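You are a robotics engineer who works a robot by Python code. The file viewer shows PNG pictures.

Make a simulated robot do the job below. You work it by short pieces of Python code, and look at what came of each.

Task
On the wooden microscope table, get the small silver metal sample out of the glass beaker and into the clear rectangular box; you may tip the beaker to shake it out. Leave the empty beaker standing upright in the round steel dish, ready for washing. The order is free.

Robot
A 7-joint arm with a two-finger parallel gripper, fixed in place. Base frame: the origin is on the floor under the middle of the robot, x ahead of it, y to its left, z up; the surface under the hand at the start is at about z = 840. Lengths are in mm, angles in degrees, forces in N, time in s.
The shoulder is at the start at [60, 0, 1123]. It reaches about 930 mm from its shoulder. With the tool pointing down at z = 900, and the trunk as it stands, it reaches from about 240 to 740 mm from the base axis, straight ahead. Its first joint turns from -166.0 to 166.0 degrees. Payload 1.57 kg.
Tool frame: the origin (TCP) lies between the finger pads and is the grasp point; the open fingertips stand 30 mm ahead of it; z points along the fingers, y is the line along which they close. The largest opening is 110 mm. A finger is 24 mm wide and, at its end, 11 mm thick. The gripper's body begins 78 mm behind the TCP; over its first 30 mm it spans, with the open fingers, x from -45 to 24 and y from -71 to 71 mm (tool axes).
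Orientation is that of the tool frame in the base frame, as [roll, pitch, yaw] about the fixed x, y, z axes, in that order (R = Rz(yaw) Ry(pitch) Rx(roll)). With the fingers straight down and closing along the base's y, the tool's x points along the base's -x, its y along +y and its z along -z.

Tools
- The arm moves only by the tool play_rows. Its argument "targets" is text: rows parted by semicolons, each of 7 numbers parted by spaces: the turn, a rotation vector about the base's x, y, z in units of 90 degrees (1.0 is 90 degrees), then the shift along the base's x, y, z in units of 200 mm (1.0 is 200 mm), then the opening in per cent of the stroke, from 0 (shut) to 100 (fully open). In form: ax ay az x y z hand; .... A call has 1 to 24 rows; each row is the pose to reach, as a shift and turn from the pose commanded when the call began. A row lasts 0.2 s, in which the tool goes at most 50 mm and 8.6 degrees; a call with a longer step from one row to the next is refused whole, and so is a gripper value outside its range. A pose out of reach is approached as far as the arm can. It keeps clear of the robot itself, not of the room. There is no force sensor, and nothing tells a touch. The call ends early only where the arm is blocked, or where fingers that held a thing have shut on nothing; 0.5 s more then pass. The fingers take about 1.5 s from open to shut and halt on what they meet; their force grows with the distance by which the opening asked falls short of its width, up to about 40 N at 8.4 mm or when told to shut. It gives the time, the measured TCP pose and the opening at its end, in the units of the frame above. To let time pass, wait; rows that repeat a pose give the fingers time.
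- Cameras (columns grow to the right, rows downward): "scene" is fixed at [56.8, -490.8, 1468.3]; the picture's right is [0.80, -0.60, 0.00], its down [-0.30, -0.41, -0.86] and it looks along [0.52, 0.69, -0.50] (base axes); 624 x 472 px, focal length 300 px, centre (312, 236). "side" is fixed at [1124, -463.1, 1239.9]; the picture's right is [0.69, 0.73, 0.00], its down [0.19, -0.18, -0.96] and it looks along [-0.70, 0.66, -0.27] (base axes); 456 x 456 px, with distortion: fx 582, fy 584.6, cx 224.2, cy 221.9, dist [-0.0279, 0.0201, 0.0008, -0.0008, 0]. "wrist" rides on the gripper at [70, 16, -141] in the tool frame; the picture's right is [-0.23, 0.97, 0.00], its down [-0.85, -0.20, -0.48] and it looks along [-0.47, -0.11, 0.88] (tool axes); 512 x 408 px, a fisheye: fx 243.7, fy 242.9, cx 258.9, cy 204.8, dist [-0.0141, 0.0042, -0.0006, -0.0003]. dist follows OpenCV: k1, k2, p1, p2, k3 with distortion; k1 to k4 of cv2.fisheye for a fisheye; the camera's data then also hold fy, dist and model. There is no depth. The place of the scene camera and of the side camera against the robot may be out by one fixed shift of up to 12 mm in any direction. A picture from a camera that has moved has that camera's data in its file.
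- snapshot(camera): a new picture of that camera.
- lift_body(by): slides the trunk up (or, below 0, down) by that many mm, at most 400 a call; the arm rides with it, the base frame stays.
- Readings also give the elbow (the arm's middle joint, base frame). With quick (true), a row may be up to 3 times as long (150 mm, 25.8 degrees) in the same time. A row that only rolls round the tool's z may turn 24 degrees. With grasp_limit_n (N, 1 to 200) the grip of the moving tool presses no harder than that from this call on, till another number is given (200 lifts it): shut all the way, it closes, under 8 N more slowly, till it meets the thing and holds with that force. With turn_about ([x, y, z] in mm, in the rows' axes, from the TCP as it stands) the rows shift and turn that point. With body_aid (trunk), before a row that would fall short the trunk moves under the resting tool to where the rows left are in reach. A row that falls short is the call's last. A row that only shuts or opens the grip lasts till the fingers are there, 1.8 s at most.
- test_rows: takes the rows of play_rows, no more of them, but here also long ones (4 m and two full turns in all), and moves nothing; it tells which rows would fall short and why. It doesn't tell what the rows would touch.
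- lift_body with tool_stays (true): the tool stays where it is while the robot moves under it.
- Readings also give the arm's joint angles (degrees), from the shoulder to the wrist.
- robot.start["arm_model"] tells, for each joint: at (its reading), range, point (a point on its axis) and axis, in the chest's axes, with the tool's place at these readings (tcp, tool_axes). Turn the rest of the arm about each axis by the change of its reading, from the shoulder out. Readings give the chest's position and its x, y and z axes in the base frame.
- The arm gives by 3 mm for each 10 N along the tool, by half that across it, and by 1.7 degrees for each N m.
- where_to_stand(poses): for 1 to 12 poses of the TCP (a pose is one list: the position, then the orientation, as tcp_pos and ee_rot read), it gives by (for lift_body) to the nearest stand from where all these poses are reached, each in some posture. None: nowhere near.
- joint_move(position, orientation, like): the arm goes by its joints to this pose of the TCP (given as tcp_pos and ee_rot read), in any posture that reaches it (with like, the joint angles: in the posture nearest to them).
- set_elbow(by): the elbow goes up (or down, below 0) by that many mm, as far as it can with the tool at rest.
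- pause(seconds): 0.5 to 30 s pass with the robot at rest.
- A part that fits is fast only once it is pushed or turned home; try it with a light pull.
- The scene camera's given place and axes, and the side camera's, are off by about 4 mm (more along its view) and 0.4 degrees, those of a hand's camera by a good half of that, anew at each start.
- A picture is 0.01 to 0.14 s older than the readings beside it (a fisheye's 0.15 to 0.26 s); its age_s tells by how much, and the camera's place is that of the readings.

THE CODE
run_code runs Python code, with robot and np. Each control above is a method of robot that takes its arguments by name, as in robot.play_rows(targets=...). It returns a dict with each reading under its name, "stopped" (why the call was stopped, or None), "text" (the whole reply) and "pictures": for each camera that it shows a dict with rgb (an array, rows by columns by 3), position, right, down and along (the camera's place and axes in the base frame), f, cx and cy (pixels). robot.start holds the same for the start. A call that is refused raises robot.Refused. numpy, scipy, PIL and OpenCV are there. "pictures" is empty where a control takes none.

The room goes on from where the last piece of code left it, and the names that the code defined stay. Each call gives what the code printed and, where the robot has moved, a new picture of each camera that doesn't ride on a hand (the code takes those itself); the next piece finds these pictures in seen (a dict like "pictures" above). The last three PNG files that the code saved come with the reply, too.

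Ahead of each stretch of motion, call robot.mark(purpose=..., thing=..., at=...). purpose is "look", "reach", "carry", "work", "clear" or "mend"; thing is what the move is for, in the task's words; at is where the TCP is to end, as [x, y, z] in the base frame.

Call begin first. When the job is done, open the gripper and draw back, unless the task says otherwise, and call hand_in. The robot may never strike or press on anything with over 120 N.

Request:
begin()

```text
The code runs in /workdir/runs/start0.
time_s: 0.0
tcp_pos: [238.8, 350.8, 1225.5]
ee_rot: [180.0, 0.0, 179.9]
grip_width: 109.9
joint angles: [-65.3, -8.0, 10.6, 87.7, 11.6, 89.8, 53.7]
elbow: [70.7, 18.2, 1432.5]
trunk travel left (down, up): [-530.0, 60.0]
chest position: [-0.1, -0.5, 1122.5]
chest axes: [[1.0, 0.0002, 0.0], [-0.0002, 1.0, -0.0001], [0.0, 0.0001, 1.0]]
at 0 s; pictures: scene, side
```

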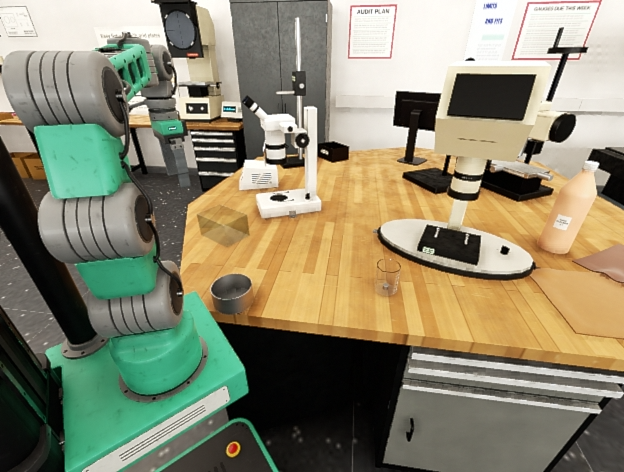

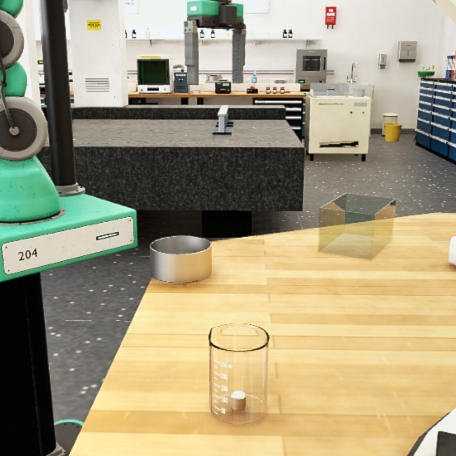

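```python
from PIL import Image
import cv2
s=robot.start
print({k:v for k,v in s.items() if k not in('pictures','text')})
for k,p in s['pictures'].items():
    print(k,{a:b for a,b in p.items() if a!='rgb'})
def crop(img,box,sc,name):
    im=Image.fromarray(img).crop(box); im=im.resize((int(im.width*sc),int(im.height*sc)),Image.BICUBIC); im.save(name)
P0=s['pictures']
crop(P0['scene']['rgb'],(170,160,470,360),4,'a.png')
crop(P0['side']['rgb'],(130,170,430,456),4,'b.png')
w=robot.snapshot(camera='wrist')
print({a:b for a,b in w['pictures']['wrist'].items() if a!='rgb'})
crop(w['pictures']['wrist']['rgb'],(0,0,512,408),2,'c.png')
```

```text
{'stopped': None, 'time_s': 0.0, 'tcp_pos': [238.8, 350.8, 1225.5], 'ee_rot': [180.0, 0.0, 179.9], 'grip_width': 109.9, 'joint angles': [-65.3, -8.0, 10.6, 87.7, 11.6, 89.8, 53.7], 'elbow': [70.7, 18.2, 1432.5], 'trunk travel left (down, up)': [-530.0, 60.0], 'chest position': [-0.1, -0.5, 1122.5], 'chest axes': [[1.0, 0.0002, 0.0], [-0.0002, 1.0, -0.0001], [0.0, 0.0001, 1.0]], 'arm_model': {'at': [-65.34, -7.98, 10.55, 87.66, 11.63, 89.77, 53.7], 'range': [[-164.0, 164.0], [-84.0, 118.0], [-26.0, 95.0], [2.0, 147.0], [-84.0, 84.0], [-115.0, 115.0], [-172.0, 172.0]], 'point': [[60.0, -0.1, -164.0], [60.0, -0.1, 0.1], [51.0, -19.9, 155.0], [69.3, 20.1, 309.6], [191.6, 286.5, 345.5], [237.3, 348.8, 345.2], [237.4, 348.7, 275.2]], 'axis': [[0.0, 0.0001, -1.0], [-0.9088, 0.4172, 0.0001], [-0.9088, 0.4172, 0.0001], [-0.9088, 0.4172, 0.0001], [-0.0017, -0.0035, -1.0], [-0.8061, 0.5917, -0.0007], [0.0007, -0.0003, -1.0]], 'slides': [False, False, False, False, False, False, False], 'tcp': [237.5, 348.7, 102.2], 'tool_axes': [[-1.0, -0.0003, -0.0007], [-0.0003, 1.0, -0.0003], [0.0007, -0.0003, -1.0]]}}
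scene {'position': array([  56.8, -490.8, 1468.3]), 'right': array([ 0.8023, -0.5969,  0.    ]), 'down': array([-0.3013, -0.405 , -0.8633]), 'along': array([ 0.5153,  0.6926, -0.5047]), 'f': 300.2, 'cx': 312.0, 'cy': 236.0, 'age_s': 0.054}
wrist {'position': array([ 166.5,  364.9, 1366. ]), 'right': array([ 2.272e-01,  9.739e-01, -1.000e-04]), 'down': array([ 0.8547, -0.1994,  0.4794]), 'along': array([ 0.4669, -0.1089, -0.8776]), 'f': 243.7, 'cx': 258.9, 'cy': 204.8, 'fy': 242.9, 'dist': array([-0.0141,  0.0042, -0.0006, -0.0003]), 'model': 'fisheye', 'age_s': 0.2}
side {'position': array([1124. , -463.1, 1239.9]), 'right': array([0.6862, 0.7274, 0.    ]), 'down': array([ 0.1933, -0.1824, -0.964 ]), 'along': array([-0.7012,  0.6615, -0.2658]), 'f': 582.0, 'cx': 224.2, 'cy': 221.9, 'fy': 584.6, 'dist': array([-0.0279,  0.0201,  0.0008, -0.0008,  0.    ]), 'model': 'radial', 'age_s': 0.063}
{'position': array([ 166.5,  364.9, 1366. ]), 'right': array([ 2.272e-01,  9.739e-01, -1.000e-04]), 'down': array([ 0.8547, -0.1994,  0.4794]), 'along': array([ 0.4669, -0.1089, -0.8776]), 'f': 243.7, 'cx': 258.9, 'cy': 204.8, 'fy': 242.9, 'dist': array([-0.0141,  0.0042, -0.0006, -0.0003]), 'model': 'fisheye', 'age_s': 0.2}
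at 0 s; pictures: a.png, b.png, c.png
```

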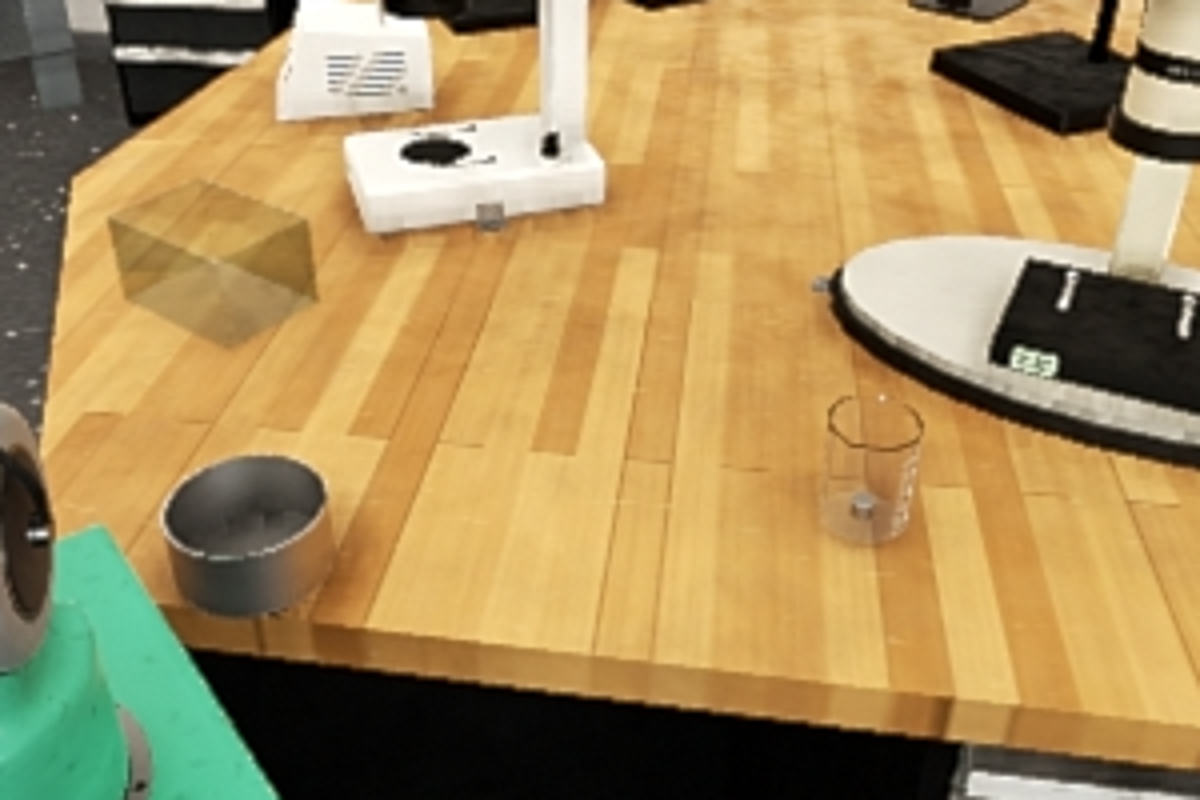

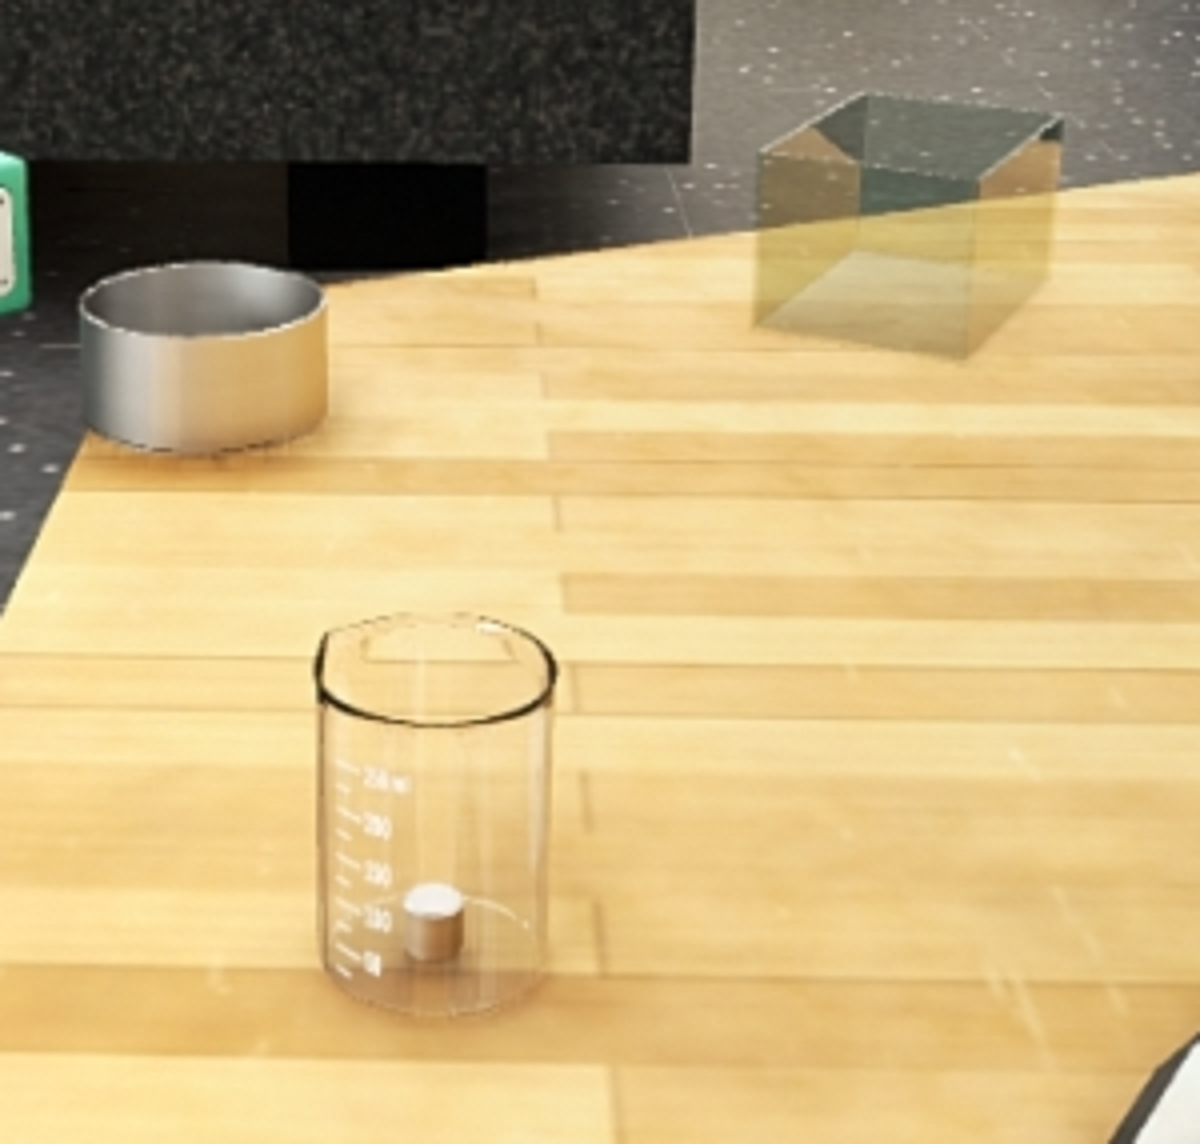

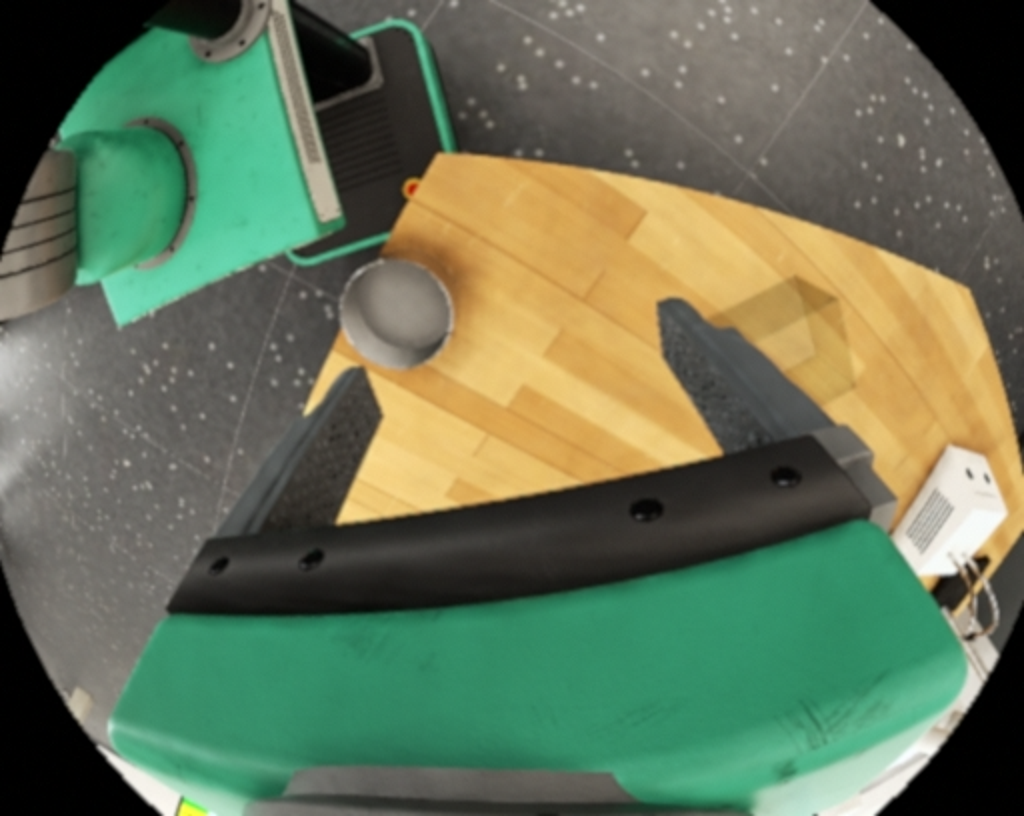

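```python
from scipy.spatial.transform import Rotation as Rot
from scipy.optimize import least_squares
def axes(c):
    M=np.array([c['right'],c['down'],c['along']],float)
    U,S,Vt=np.linalg.svd(M); return U@Vt
def Kof(c): return np.array([[c['f'],0,c['cx']],[0,c.get('fy',c['f']),c['cy']],[0,0,1.]])
def proj(c,P):
    P=np.atleast_2d(np.array(P,float)); q=(P-c['position'])@axes(c).T
    m=c.get('model')
    if m=='fisheye':
        r=np.hypot(q[:,0],q[:,1]); th=np.arctan2(r,q[:,2]); k=c['dist']
        td=th*(1+k[0]*th**2+k[1]*th**4+k[2]*th**6+k[3]*th**8)
        return np.c_[c['cx']+c['f']*td*q[:,0]/r, c['cy']+c['fy']*td*q[:,1]/r]
    d=np.array(c['dist']) if m else np.zeros(5)
    return cv2.projectPoints(q.reshape(-1,1,3),np.zeros(3),np.zeros(3),Kof(c),d)[0].reshape(-1,2)
def ray(c,uv):
    uv=np.array(uv,float).reshape(1,1,2); m=c.get('model')
    if m=='fisheye': n=cv2.fisheye.undistortPoints(uv,Kof(c),np.array(c['dist']))
    else: n=cv2.undistortPoints(uv,Kof(c),np.array(c['dist']) if m else np.zeros(5))
    d=np.r_[n.ravel(),1]@axes(c); return np.array(c['position'],float),d/np.linalg.norm(d)
def onz(c,uv,z):
    o,d=ray(c,uv); return o+d*(z-o[2])/d[2]
def tri(*pairs):
    A=np.zeros((3,3));b=np.zeros(3);R=[]
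    for c,uv in pairs:
        o,d=ray(c,uv);M=np.eye(3)-np.outer(d,d);A+=M;b+=M@o;R.append((o,M))
    p=np.linalg.solve(A,b); return p,[round(float(np.linalg.norm(M@(p-o))),1) for o,M in R]
np.set_printoptions(precision=1,suppress=True)
sc,sd,wr=P0['scene'],P0['side'],P0['wrist']
A=lambda x,y:(170+x/4-.5,160+y/4-.5)
B=lambda x,y:(130+x/4-.5,170+y/4-.5)
C=lambda x,y:(x/2-.5,y/2-.5)
print('sample top',tri((sc,A(863,499)),(sd,B(433,900))))
print('beaker rim',tri((sc,A(876,422)),(sd,B(436,668))))
print('beaker bottom',tri((sc,A(864,518)),(sd,B(434,955))))
print('dish rim',tri((sc,A(246,506)),(sd,B(204,299))),tri((sc,A(246,506)),(sd,B(204,299)),(wr,C(397,313))))
for n,a in [('l',(108,218)),('back',(197,178)),('r',(310,221)),('front',(222,268)),('bl',(126,297)),('bf',(230,349)),('br',(318,298))]:
    print(n,onz(sc,A(*a),840),onz(sc,A(*a),915))
for n,a in [('l',(757,153)),('back',(865,94)),('r',(1064,116)),('front',(980,182)),('bl',(753,325)),('bf',(966,360)),('br',(1050,277)),('bb',(858,251))]:
    print(n,onz(sd,B(*a),840),onz(sd,B(*a),915))
crop(sc['rgb'],(185,190,265,260),12,'a.png')
crop(sd['rgb'],(305,180,410,270),10,'b.png')
crop(sd['rgb'],(195,310,285,435),9,'c.png')
```

```text
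sample top (array([688. , -30.8, 856.6]), [1.6, 1.6])
beaker rim (array([688.5, -31.1, 932.1]), [2.0, 2.0])
beaker bottom (array([689.7, -32.7, 838.7]), [2.5, 2.5])
dish rim (array([279.3, 213.3, 893.5]), [4.7, 4.7]) (array([278.7, 211.9, 894.2]), [4.3, 5.4, 1.9])
l [382.3 864.  840. ] [343.4 702.3 915. ]
back [510.8 911.6 840. ] [456.6 744.2 915. ]
r [570.8 713.8 840. ] [509.4 570.  915. ]
front [441.5 665.2 840. ] [395.6 527.2 915. ]
bl [335.3 664.7 840. ] [302.1 526.8 915. ]
bf [382.1 502.8 840. ] [343.3 384.2 915. ]
br [496.2 542.4 840. ] [443.7 419.1 915. ]
l [143.6 830.6 840. ] [327.5 588.  915. ]
back [  83.6 1046.   840. ] [278.7 763.  915. ]
r [ 232.  1093.3  840. ] [399.3 801.4 915. ]
front [297.2 876.5 840. ] [452.2 625.2 915. ]
bl [382.3 518.9 840. ] [521.4 334.7 915. ]
bf [495.5 553.7 840. ] [613.4 363.  915. ]
br [446.7 717.3 840. ] [573.7 495.9 915. ]
bb [337.5 679.6 840. ] [485.  465.3 915. ]
at 0 s; pictures: a.png, b.png, c.png
```

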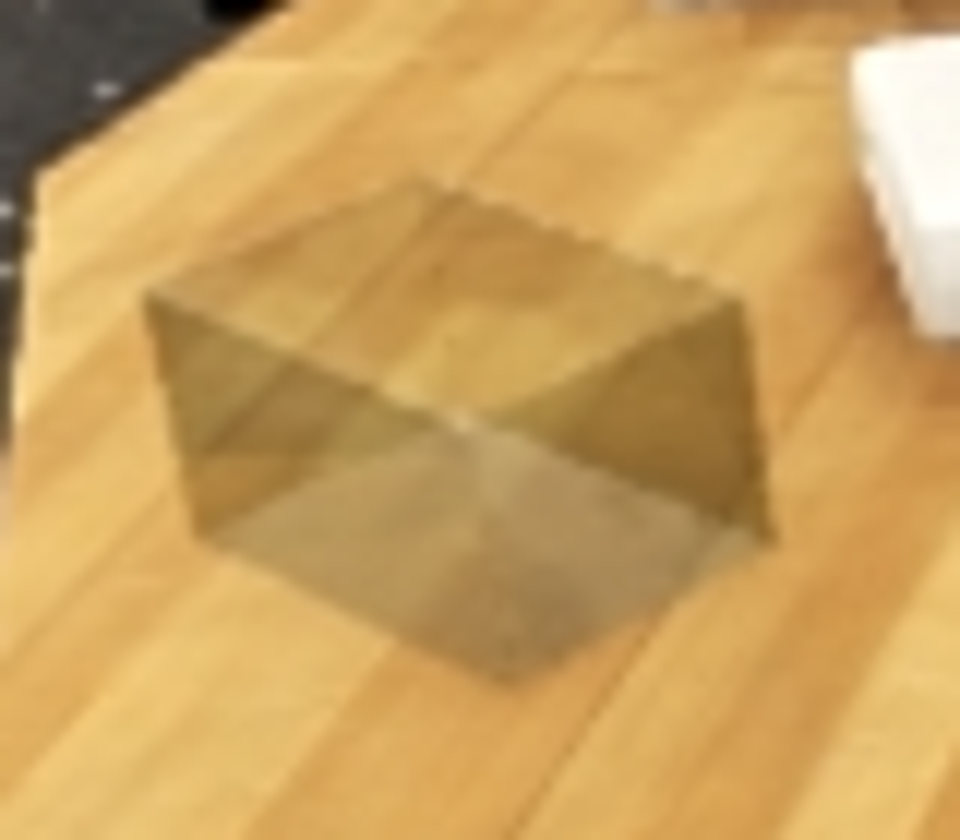

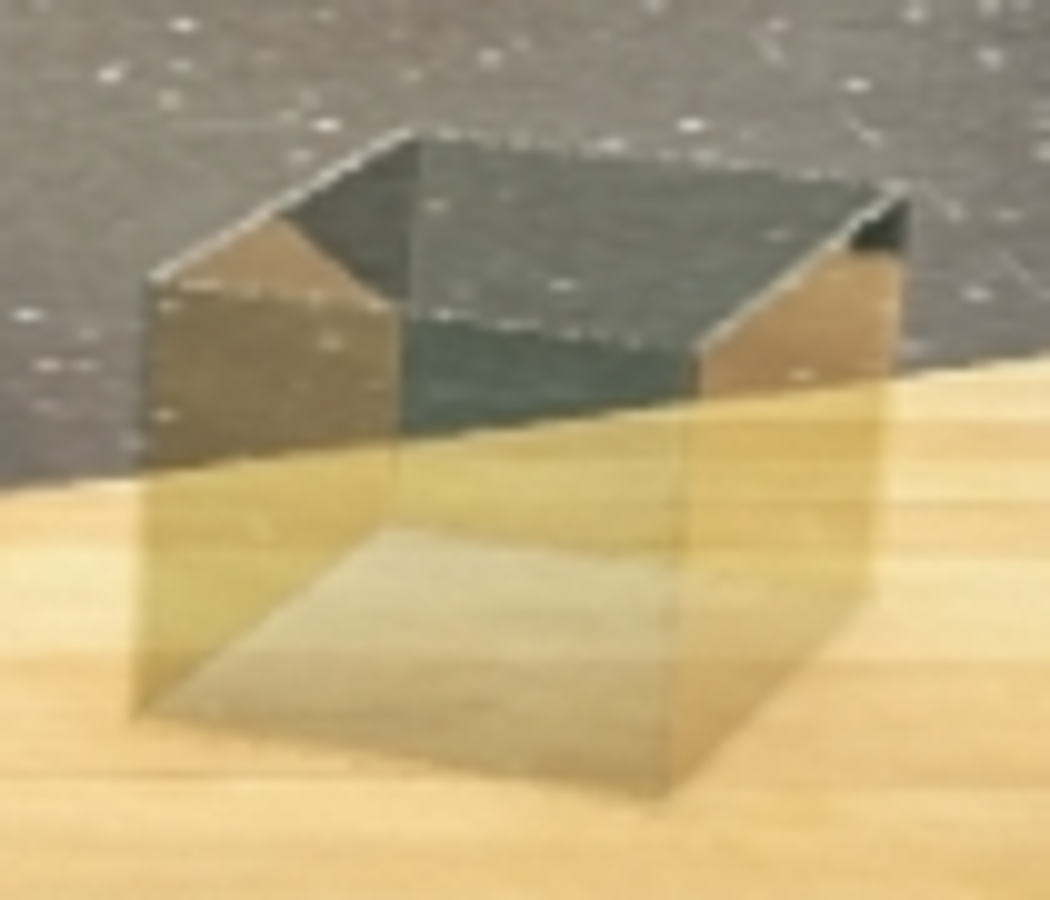

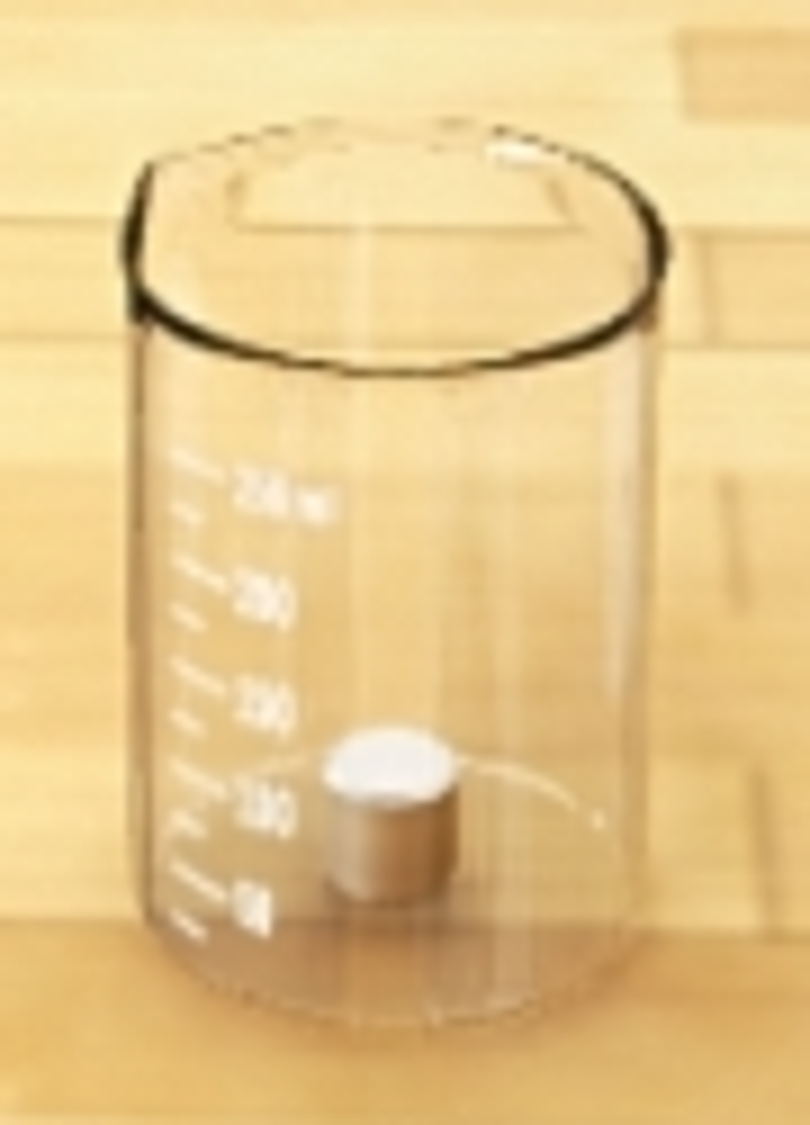

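```python
crop(wr['rgb'],(160,115,240,195),12,'a.png')
crop(wr['rgb'],(335,125,445,215),10,'b.png')
crop(sd['rgb'],(135,220,225,295),11,'c.png')
```

```text
at 0 s; pictures: a.png, b.png, c.png
```

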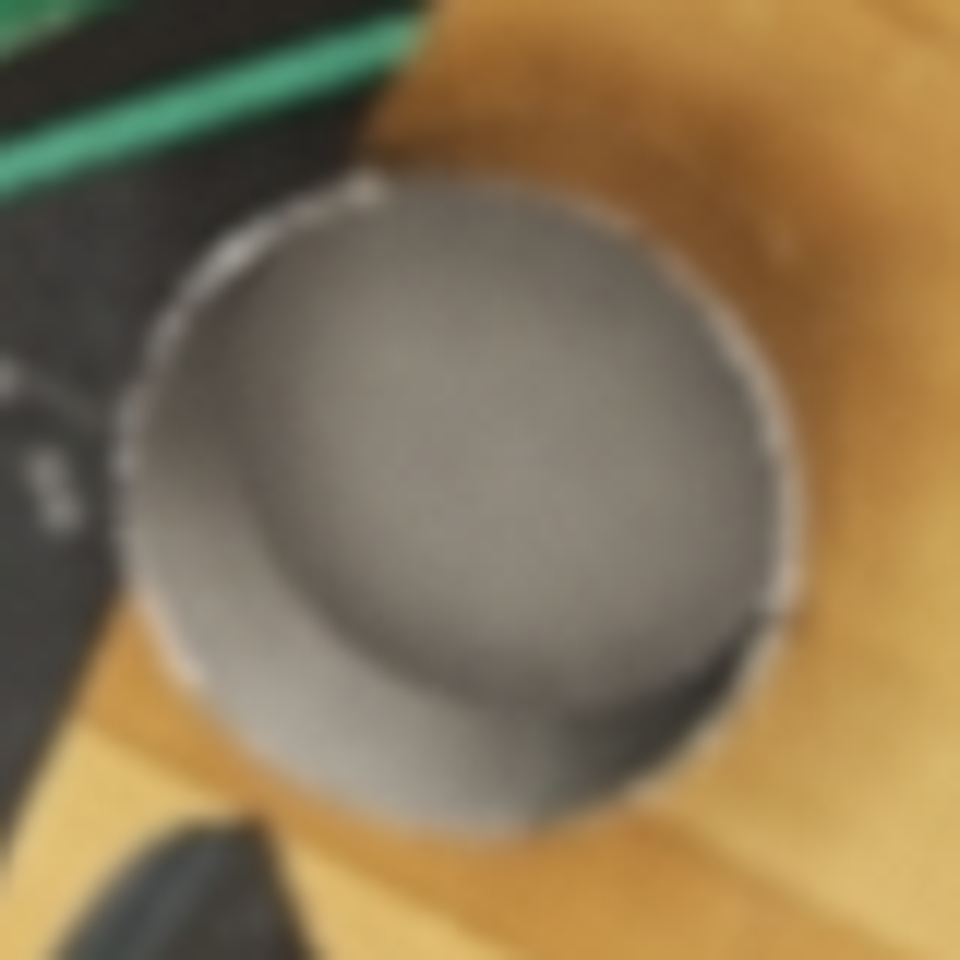

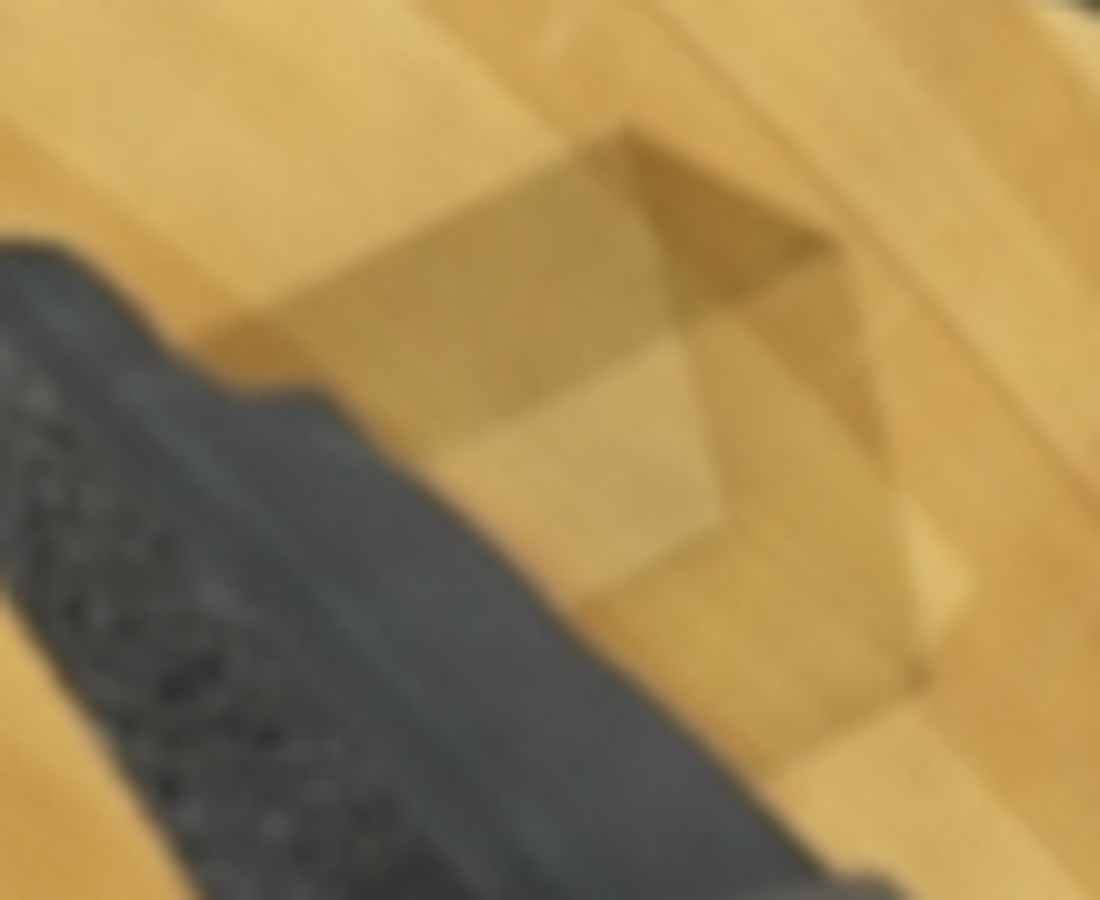

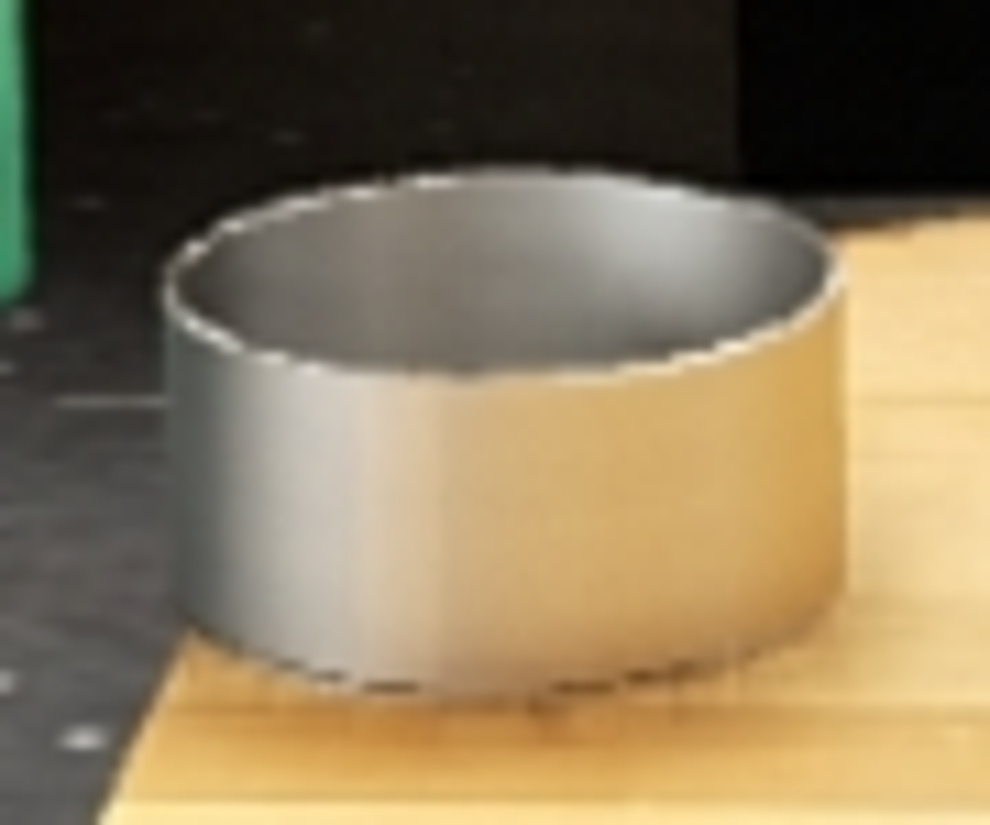

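```python
crop(sd['rgb'],(165,0,265,100),10,'a.png')
crop(sc['rgb'],(130,100,230,200),10,'b.png')
crop(sc['rgb'],(0,0,624,472),2,'c.png')
T=np.array(s['tcp_pos'])
for dy in(-55,55,-66,66):
    print(dy,proj(sd,T+[0,dy,-30]),proj(sc,T+[0,dy,-30]),proj(wr,T+[0,dy,-30]))
```

```text
-55 [[195.8  84.7]] [[186.9 182.7]] [[195.5 197.1]]
55 [[236.   83.3]] [[175.  171.8]] [[332.5 168.2]]
-66 [[191.5  84.9]] [[188.2 183.9]] [[183.4 199.9]]
66 [[239.8  83.2]] [[173.9 170.8]] [[345.8 165.6]]
at 0 s; pictures: a.png, b.png, c.png
```

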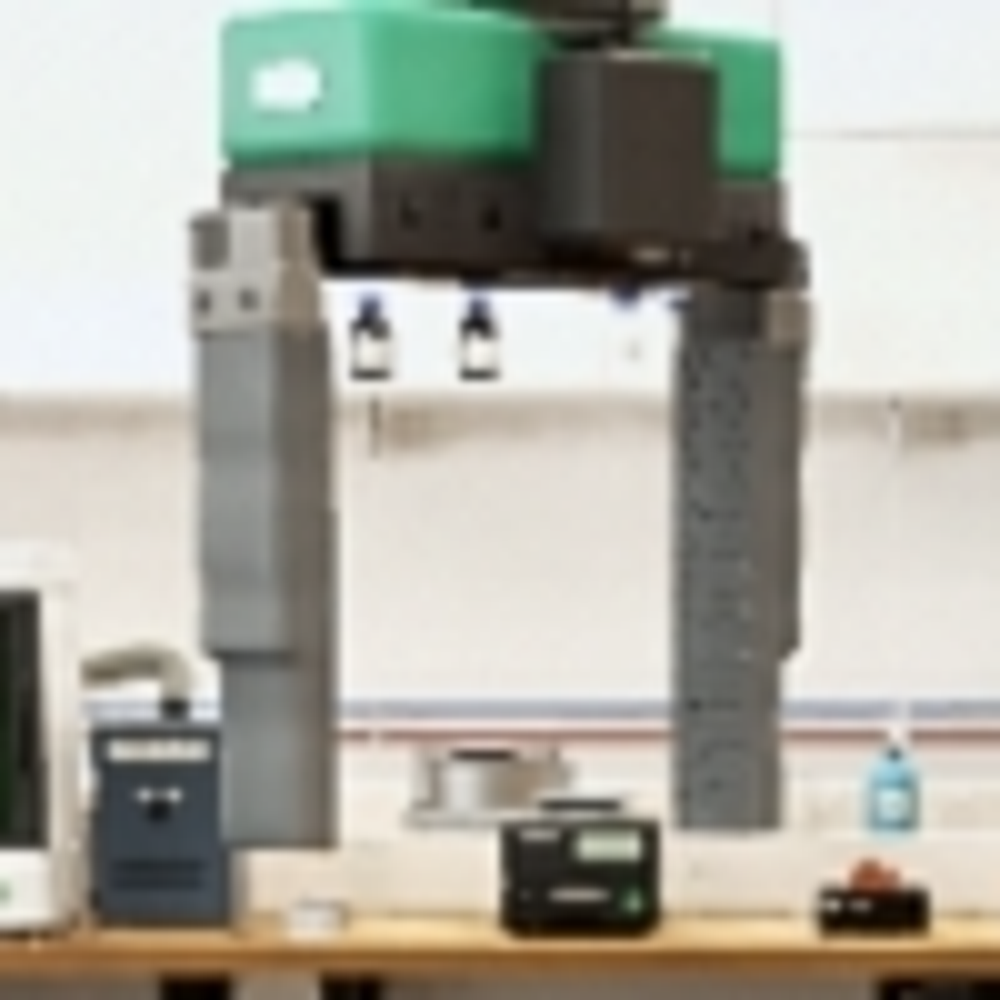

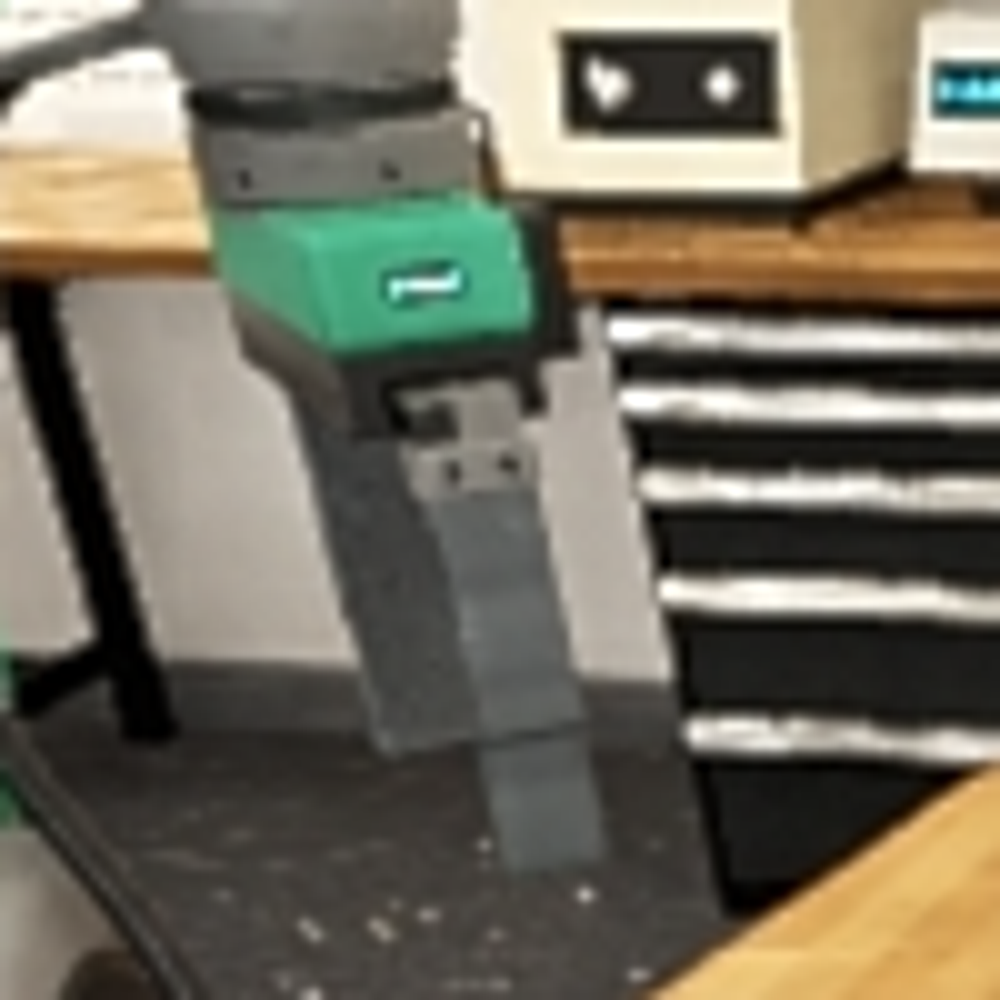

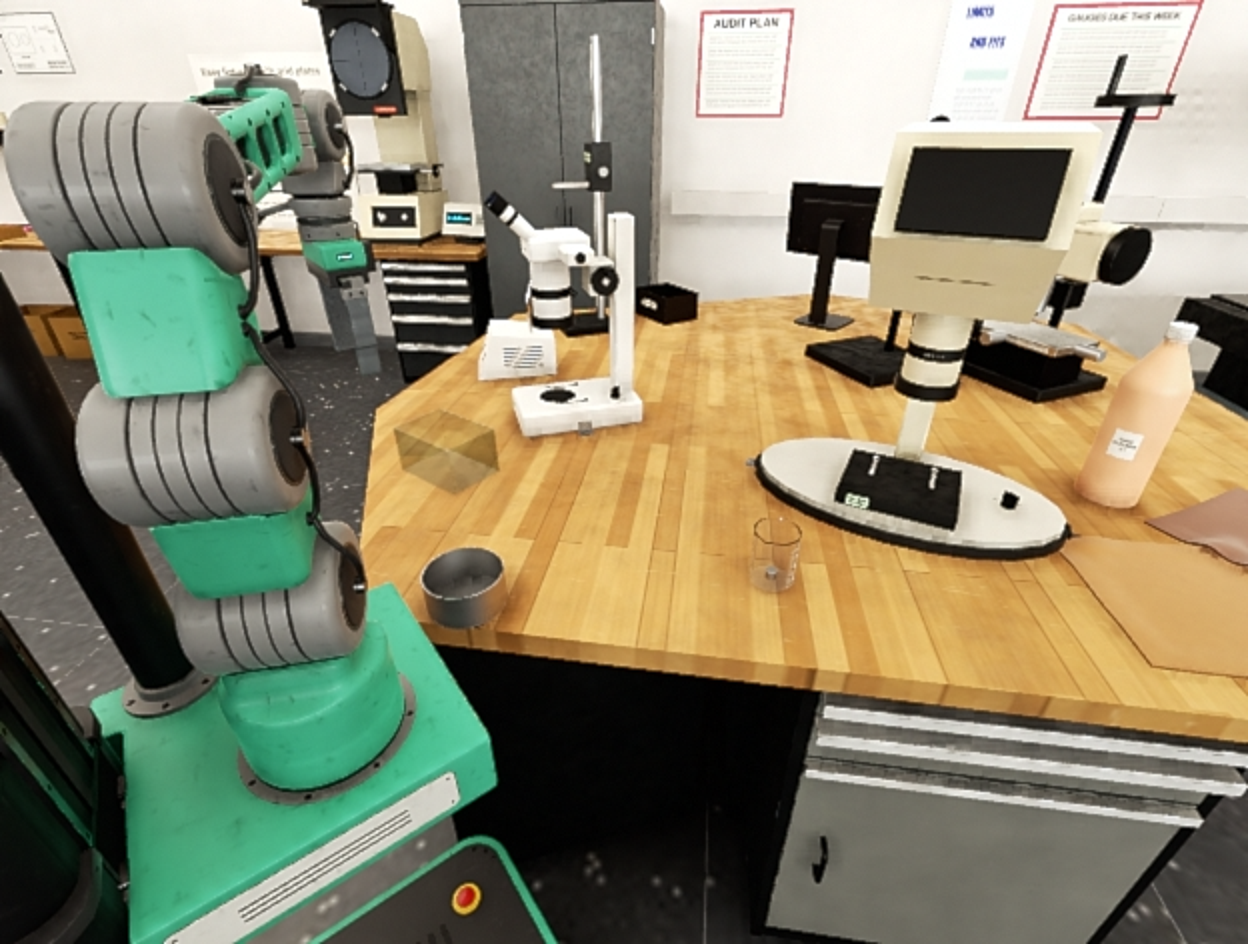

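```python
def CR(x0,y0,k): return lambda x,y:(x0+x/k-.5,y0+y/k-.5)
def adj(c,v):
    d=dict(c); M=axes(c)@Rot.from_rotvec(np.radians(v[3:6])).as_matrix().T
    d['position']=np.array(c['position'])+v[:3]; d['right'],d['down'],d['along']=M; return d
def circ(c,r,z,n=720):
    a=np.linspace(0,2*np.pi,n); return np.c_[c[0]+r*np.cos(a),c[1]+r*np.sin(a),np.full(n,z)]
def cres(cam,pts3,uvs):
    p=proj(cam,pts3); out=[]
    for uv in uvs:
        i=min(np.argmin(((p-uv)**2).sum(1)),len(p)-2); t=p[i+1]-p[i]; t/=np.linalg.norm(t); e=np.array(uv)-p[i]; out.append(t[0]*e[1]-t[1]*e[0])
    return np.array(out)
f1,f2,f3=CR(185,190,12),CR(305,180,10),CR(335,125,10)
boxobs=[(0,3,1,f1(143,290)),(0,2,1,f1(415,172)),(0,1,1,f1(745,298)),(0,0,1,f1(465,425)),(0,3,0,f1(197,535)),(0,0,0,f1(510,692)),(0,1,0,f1(778,543)),
(1,0,1,f2(147,280)),(1,3,1,f2(415,130)),(1,2,1,f2(910,188)),(1,1,1,f2(700,352)),(1,0,0,f2(133,715)),(1,1,0,f2(668,800)),(1,2,0,f2(877,592)),
(2,3,0,f3(625,125)),(2,3,1,f3(842,240)),(2,2,1,f3(932,680))]
g=CR(160,115,12); dW=[g(*a) for a in[(122,450),(160,340),(235,255),(365,190),(480,182),(610,215),(720,325),(785,470),(788,590),(700,740),(600,808),(480,830),(320,792),(190,680),(135,570)]]
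g=CR(135,220,11); dS=[g(*a) for a in[(168,290),(215,238),(320,198),(420,181),(520,172),(660,183),(780,215),(840,262),(790,318),(680,358),(600,372),(470,378),(320,368),(220,340)]]
dSb=[g(*a) for a in[(200,635),(290,672),(390,692),(590,689),(690,670),(800,628)]]
dC=[A(*a) for a in[(163,515),(190,475),(250,455),(310,468),(330,497),(300,535),(235,557),(185,548)]]
g=CR(195,310,9); bS=[g(*a) for a in[(130,250),(180,322),(280,360),(400,374),(520,358),(620,312),(660,250),(610,175),(500,133),(400,122)]]
bSb=[g(*a) for a in[(160,935),(240,995),(340,1020),(435,1022),(540,998),(615,950)]]
bC=[A(*a) for a in[(829,418),(845,399),(900,402),(923,425),(905,446),(880,449)]]
g=CR(165,0,10);h=CR(130,100,10)
fing=[(1,(-12,-66,-30),g(220,847)),(1,(12,-55,-30),g(337,847)),(1,(-12,55,-30),g(678,829)),(1,(12,66,-30),g(782,829)),(0,(-12,-66,-30),h(507,875)),(0,(12,-66,-30),h(607,862)),(0,(-12,55,-30),h(385,755))]
def boxc(b,zt):
    cx,cy,a,w,l,hh=b; a=np.radians(a); u=np.array([np.cos(a),np.sin(a),0]);v=np.array([-np.sin(a),np.cos(a),0])
    return np.array([[np.array([cx,cy,zt+hh*t])+u*w/2*i+v*l/2*j for t in(0,1)] for i,j in[(-1,-1),(1,-1),(1,1),(-1,1)]])
def cams(x): 
    sh=np.r_[x[18:21],0,0,0]; return [adj(sc,x[0:6]+sh),adj(sd,x[6:12]+sh),adj(wr,x[12:18])]
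def res0(x):
    cs=cams(x); zt=x[21]; bc=boxc(x[22:28],zt); D=x[28:32]; Bk=x[32:36]
    r=[x[0:3]/3,x[3:6]/.3,x[6:9]/3,x[9:12]/.3,x[12:15]/2,x[15:18]/.2,x[18:21]/5,[(zt-840)/4]]
    for ci,k,t,uv in boxobs: r.append((proj(cs[ci],bc[k,t])[0]-uv)/.6)
    for ci,o,uv in fing: r.append((proj(cs[ci],T+o)[0]-uv)/.7)
    rim=circ(D,D[2],zt+D[3])
    r+=[cres(cs[2],rim,dW)/.7,cres(cs[1],rim,dS)/.6,cres(cs[0],rim,dC)/.7,cres(cs[1],circ(D,D[2],zt),dSb)/.7]
    rim=circ(Bk,Bk[2],zt+Bk[3])
    r+=[cres(cs[1],rim,bS)/.6,cres(cs[0],rim,bC)/.7,cres(cs[1],circ(Bk,Bk[2]-1,zt+1),bSb)/1]
    return np.concatenate(r)
x0=np.r_[np.zeros(21),840,415,612,17,118,170,90,279,212,57,54,689,-31,35,95]
fit=least_squares(res0,x0,diff_step=None,x_scale=1.0); X=fit.x
np.set_printoptions(precision=2,suppress=True)
print(fit.cost,len(fit.fun)); print(X[:21].reshape(7,3)); print(X[21],X[22:28],X[28:32],X[32:36])
print(np.sqrt(np.diag(np.linalg.inv(fit.jac.T@fit.jac)))[21:])
SC,SD,WR=cams(X)
g=CR(0,0,2)
for n,a in [('mic base fl',(525,437)),('fr',(642,422)),('bl',(514,405)),('oval l',(756,470)),('oval f',(850,530)),('oval f2',(960,556)),('oval r',(1070,540)),('edge',(440,628)),('edge',(820,668)),('edge',(1240,715))]: print(n,onz(SC,g(*a),X[21]))
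print('plate',tri((SC,g(392,585)),(SD,(137,210))))
for z in (1150,1200,1250,1300): print(z,'eyepiece',onz(SC,g(490,198),z),'display',onz(SC,g(870,305),z),onz(SC,g(1035,320),z))
```

```text
15.162323032276333 135
[[ 1.15  0.5   0.82]
 [ 0.22  0.15 -0.21]
 [ 0.42 -0.76 -0.36]
 [-0.2   0.05  0.02]
 [ 3.51  1.65 -1.37]
 [ 0.08 -0.22  0.16]
 [ 4.35 -0.73  1.27]]
840.6231619407205 [423.88 607.75  16.55 118.03 170.33  96.7 ] [285.04 211.46  59.12  56.52] [693.33 -33.15  34.45  93.34]
[1.51 1.34 2.18 0.31 0.95 1.84 0.87 1.31 1.32 0.37 0.71 1.99 2.21 0.36
 0.83]
mic base fl [623.09 649.51 840.62]
fr [889.55 548.01 840.62]
bl [689.48 829.81 840.62]
oval l [934.52 219.01 840.62]
oval f [906.91 -29.92 840.62]
oval f2 [ 989.63 -186.24  840.62]
oval r [1185.36 -278.61  840.62]
edge [228.36 181.24 840.62]
edge [ 605.34 -196.16  840.62]
edge [ 954.65 -552.2   840.62]
plate (array([180.77, 183.96, 948.42]), [3.2, 3.2])
1150 eyepiece [1492.41 2544.73 1150.  ] display [1191.27  190.   1150.  ] [1338.98  -59.92 1150.  ]
1200 eyepiece [1269.23 2070.98 1200.  ] display [1015.09   83.72 1200.  ] [1139.75 -127.2  1200.  ]
1250 eyepiece [1046.05 1597.22 1250.  ] display [ 838.9   -22.56 1250.  ] [ 940.51 -194.48 1250.  ]
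1300 eyepiece [ 822.87 1123.47 1300.  ] display [ 662.72 -128.84 1300.  ] [ 741.28 -261.76 1300.  ]
at 0 s; pictures: none, as the robot has not moved
```

```python
am=s['arm_model']; Q0=np.array(am['at']); RG=np.array(am['range']); PT=np.array(am['point']); AX=np.array(am['axis']); AX/=np.linalg.norm(AX,axis=1)[:,None]
TA=Rot.from_matrix(np.array(am['tool_axes']).T).as_matrix(); TC=np.array(am['tcp'])
def rod(a,t):
    K=np.array([[0,-a[2],a[1]],[a[2],0,-a[0]],[-a[1],a[0],0]]); return np.eye(3)+np.sin(t)*K+(1-np.cos(t))*K@K
def fk(q,cz=1122.5,full=False):
    R=np.eye(3);t=np.array([0,0,cz]);ps=[];ax=[]
    for i in range(7):
        ps.append(R@PT[i]+t);ax.append(R@AX[i])
        Ri=rod(AX[i],np.radians(q[i]-Q0[i])); t=t+R@(PT[i]-Ri@PT[i]); R=R@Ri
    p=R@TC+t;Rt=R@TA
    return (p,Rt,np.array(ps),np.array(ax)) if full else (p,Rt)
def ik(p,R,q,cz=1122.5,it=60,mar=2):
    q=np.array(q,float);lo=RG[:,0]+mar;hi=RG[:,1]-mar
    for k in range(it):
        pp,RR,ps,ax=fk(q,cz,True)
        e=np.r_[(p-pp)/300,cv2.Rodrigues(R@RR.T)[0].ravel()]
        if np.linalg.norm(e)<1e-3: return q,True
        J=np.vstack([np.cross(ax,pp-ps).T/300,ax.T]); act=np.ones(7)
        for _ in range(3):
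            Ja=J*act; dq=np.degrees(Ja.T@np.linalg.solve(Ja@Ja.T+1e-3*np.eye(6),e))
            bad=((q<=lo+1e-6)&(dq<0))|((q>=hi-1e-6)&(dq>0))
            if not bad.any():break
            act[bad]=0
        dq*=min(1,20/max(1e-9,abs(dq).max())); q=np.clip(q+dq,lo,hi)
    return q,False
def ori(az,pitch,camup=False):
    a,t=np.radians([az,pitch]); z=np.array([np.cos(a)*np.cos(t),np.sin(a)*np.cos(t),-np.sin(t)]); y=np.array([-np.sin(a),np.cos(a),0])*(-1 if camup else 1)
    return np.c_[np.cross(y,z),y,z]
rng=np.random.default_rng(0)
def anyik(p,R,cz=1122.5,n=5):
    p=np.array(p,float); w=p-243*R[:,2]; j1=-np.degrees(np.arctan2(w[1],w[0]-60))
    for k in range(n):
        q=np.array([j1,10,30,90,0,40,0.]) if k==0 else np.r_[j1,rng.uniform(RG[1:,0],RG[1:,1])*.8]
        q,ok=ik(p,R,q,cz,40)
        if ok:return q
print(fk(Q0))
np.set_printoptions(precision=0,suppress=True,linewidth=200)
for name,p,azs in [('dish',(285,211,915),range(-60,181,20)),('beaker',(693,-33,912),range(-60,61,20))]:
  for pitch in (15,30,45,60):
    print(name,pitch)
    for az in azs:
        q=anyik(p,ori(az,pitch))
        if q is not None: print('  ',az,q,np.array(p)-243*ori(az,pitch)[:,2])
```

```text
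(array([ 237.5,  348.7, 1224.7]), array([[-1., -0.,  0.],
       [-0.,  1., -0.],
       [-0., -0., -1.]]))
dish 15
   -40 [-95.  36.  36.  96.  82.  46.  86.] [105. 362. 978.]
   -20 [-104.   16.   58.   98.   77.   35.   91.] [ 64. 291. 978.]
   0 [-113.    1.   70.  109.   74.   22.   97.] [ 50. 211. 978.]
   20 [-123.  -20.   87.  119.   73.   10.   99.] [ 64. 131. 978.]
   40 [-135.   -6.   88.  130.   75.   -4.  122.] [105.  60. 978.]
   60 [ 39. -29.  93. 123. -74.   7. -99.] [168.   8. 978.]
   80 [ 30.  -4.  75. 112. -73.  18. -98.] [244. -20. 978.]
   100 [ 21.  11.  62. 102. -76.  31. -93.] [326. -20. 978.]
   120 [ 12.  25.  51.  90. -82.  43. -85.] [402.   8. 978.]
dish 30
   -60 [-84.  26.  40.  86.  77.  58.  84.] [ 180.  393. 1036.]
   -40 [-91.  13.  47.  98.  69.  46.  89.] [ 124.  346. 1036.]
   -20 [-99.   1.  53. 110.  64.  32.  90.] [  87.  283. 1036.]
   0 [-105.  -12.   59.  123.   62.   18.   89.] [  75.  211. 1036.]
   20 [-107.  -29.   66.  136.   60.    1.   83.] [  87.  139. 1036.]
   60 [ 19. -37.  69. 140. -59.  -5. -77.] [ 180.   29. 1036.]
   80 [ 20. -17.  61. 127. -61.  13. -88.] [ 248.    4. 1036.]
   100 [ 14.  -3.  55. 114. -63.  28. -90.] [ 322.    4. 1036.]
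   120 [  7.   9.  49. 102. -67.  42. -89.] [ 390.   29. 1036.]
   140 [ -0.  22.  43.  89. -74.  54. -86.] [ 446.   76. 1036.]
   160 [ -8.  40.  23.  88. -82.  65. -84.] [ 483.  139. 1036.]
dish 45
   -60 [-78.   9.  41.  97.  57.  56.  97.] [ 199.  360. 1087.]
   -40 [-85.  -0.  44. 108.  54.  44.  91.] [ 153.  321. 1087.]
   -20 [-89. -10.  46. 119.  51.  31.  84.] [ 124.  270. 1087.]
   0 [-91. -22.  48. 131.  47.  16.  74.] [ 113.  211. 1087.]
   20 [-85. -34.  47. 143.  40.   0.  56.] [ 124.  152. 1087.]
   60 [ -8. -45.  52. 145. -34.  -2. -44.] [ 199.   62. 1087.]
   80 [  4. -26.  48. 135. -46.  11. -70.] [ 255.   42. 1087.]
   100 [  4. -14.  47. 123. -50.  26. -82.] [ 315.   42. 1087.]
   120 [ -0.  -3.  45. 111. -53.  40. -89.] [ 371.   62. 1087.]
   140 [ -6.   6.  42. 100. -56.  52. -95.] [ 417.  101. 1087.]
   160 [ -12.   14.   40.   91.  -59.   64. -100.] [ 446.  152. 1087.]
   180 [ -19.   20.   40.   81.  -62.   75. -104.] [ 457.  211. 1087.]
dish 60
   -60 [-70.  -4.  39. 108.  38.  51. 103.] [ 224.  316. 1125.]
   -40 [-74. -10.  40. 116.  38.  42.  90.] [ 192.  289. 1125.]
   -20 [-76. -18.  40. 124.  36.  31.  76.] [ 171.  253. 1125.]
   0 [-74. -26.  40. 133.  31.  21.  59.] [ 163.  211. 1125.]
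   20 [-65. -34.  39. 140.  21.  12.  36.] [ 171.  169. 1125.]
   40 [-47. -38.  38. 144.   3.   6.   5.] [ 192.  133. 1125.]
   60 [-26. -36.  38. 142. -16.   9. -27.] [ 224.  106. 1125.]
   80 [-15. -29.  40. 136. -28.  18. -53.] [ 264.   91. 1125.]
   100 [-11. -21.  40. 127. -34.  28. -71.] [ 306.   91. 1125.]
   120 [-12. -13.  40. 118. -37.  38. -86.] [ 346.  106. 1125.]
   140 [-15.  -6.  39. 110. -38.  48. -99.] [ 378.  133. 1125.]
   160 [ -20.   -1.   39.  103.  -36.   58. -112.] [ 399.  169. 1125.]
   180 [ -26.    2.   40.   96.  -32.   66. -128.] [ 406.  211. 1125.]
beaker 15
   -60 [-26.  59.  30.  46.  77.   8.  45.] [576. 170. 975.]
   -40 [-23.  38.  44.  66.  62. -13.  51.] [513. 118. 975.]
   -20 [-14.  24.  51.  79.  42. -37.  39.] [472.  47. 975.]
   0 [  7.  18.  50.  86. -10. -49.  -9.] [458. -33. 975.]
   20 [ 23.  27.  49.  76. -50. -30. -45.] [ 472. -113.  975.]
   40 [ 30.  43.  41.  61. -66.  -7. -51.] [ 513. -184.  975.]
   60 [ 32.  70.  19.  40. -82.  13. -41.] [ 576. -236.  975.]
beaker 30
   -60 [-23.  48.  29.  55.  64.  17.  44.] [ 588.  149. 1034.]
   -40 [-19.  30.  39.  73.  48.  -2.  42.] [ 532.  102. 1034.]
   -20 [-10.  18.  43.  85.  27. -20.  26.] [ 495.   39. 1034.]
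   0 [  5.  15.  44.  89.  -5. -27.  -5.] [ 483.  -33. 1034.]
   20 [ 19.  21.  42.  82. -35. -16. -33.] [ 495. -105. 1034.]
   40 [ 27.  34.  37.  68. -53.   4. -44.] [ 532. -168. 1034.]
   60 [ 30.  56.  24.  48. -70.  23. -42.] [ 588. -215. 1034.]
beaker 45
   -60 [-18.  42.  27.  59.  52.  28.  43.] [ 607.  116. 1084.]
   -40 [-14.  27.  33.  74.  36.  12.  35.] [ 561.   77. 1084.]
   -20 [-6. 18. 37. 83. 18.  0. 19.] [ 532.   26. 1084.]
   0 [ 5. 16. 37. 86. -3. -4. -3.] [ 521.  -33. 1084.]
   20 [ 15.  20.  36.  81. -24.   3. -25.] [ 532.  -92. 1084.]
   40 [ 21.  31.  32.  70. -40.  17. -39.] [ 561. -143. 1084.]
   60 [ 25.  48.  23.  54. -57.  33. -42.] [ 607. -182. 1084.]
beaker 60
   -60 [-12.  40.  23.  59.  39.  40.  42.] [ 632.   72. 1122.]
   -40 [-8. 30. 28. 70. 25. 29. 31.] [ 600.   45. 1122.]
   -20 [-3. 24. 30. 76. 12. 22. 15.] [ 579.    9. 1122.]
   0 [ 4. 22. 31. 77. -2. 20. -3.] [ 572.  -33. 1122.]
   20 [ 11.  25.  30.  74. -16.  24. -20.] [ 579.  -75. 1122.]
   40 [ 16.  32.  27.  67. -29.  32. -35.] [ 600. -111. 1122.]
   60 [ 19.  44.  21.  55. -43.  44. -44.] [ 632. -138. 1122.]
at 0 s; pictures: none, as the robot has not moved
```

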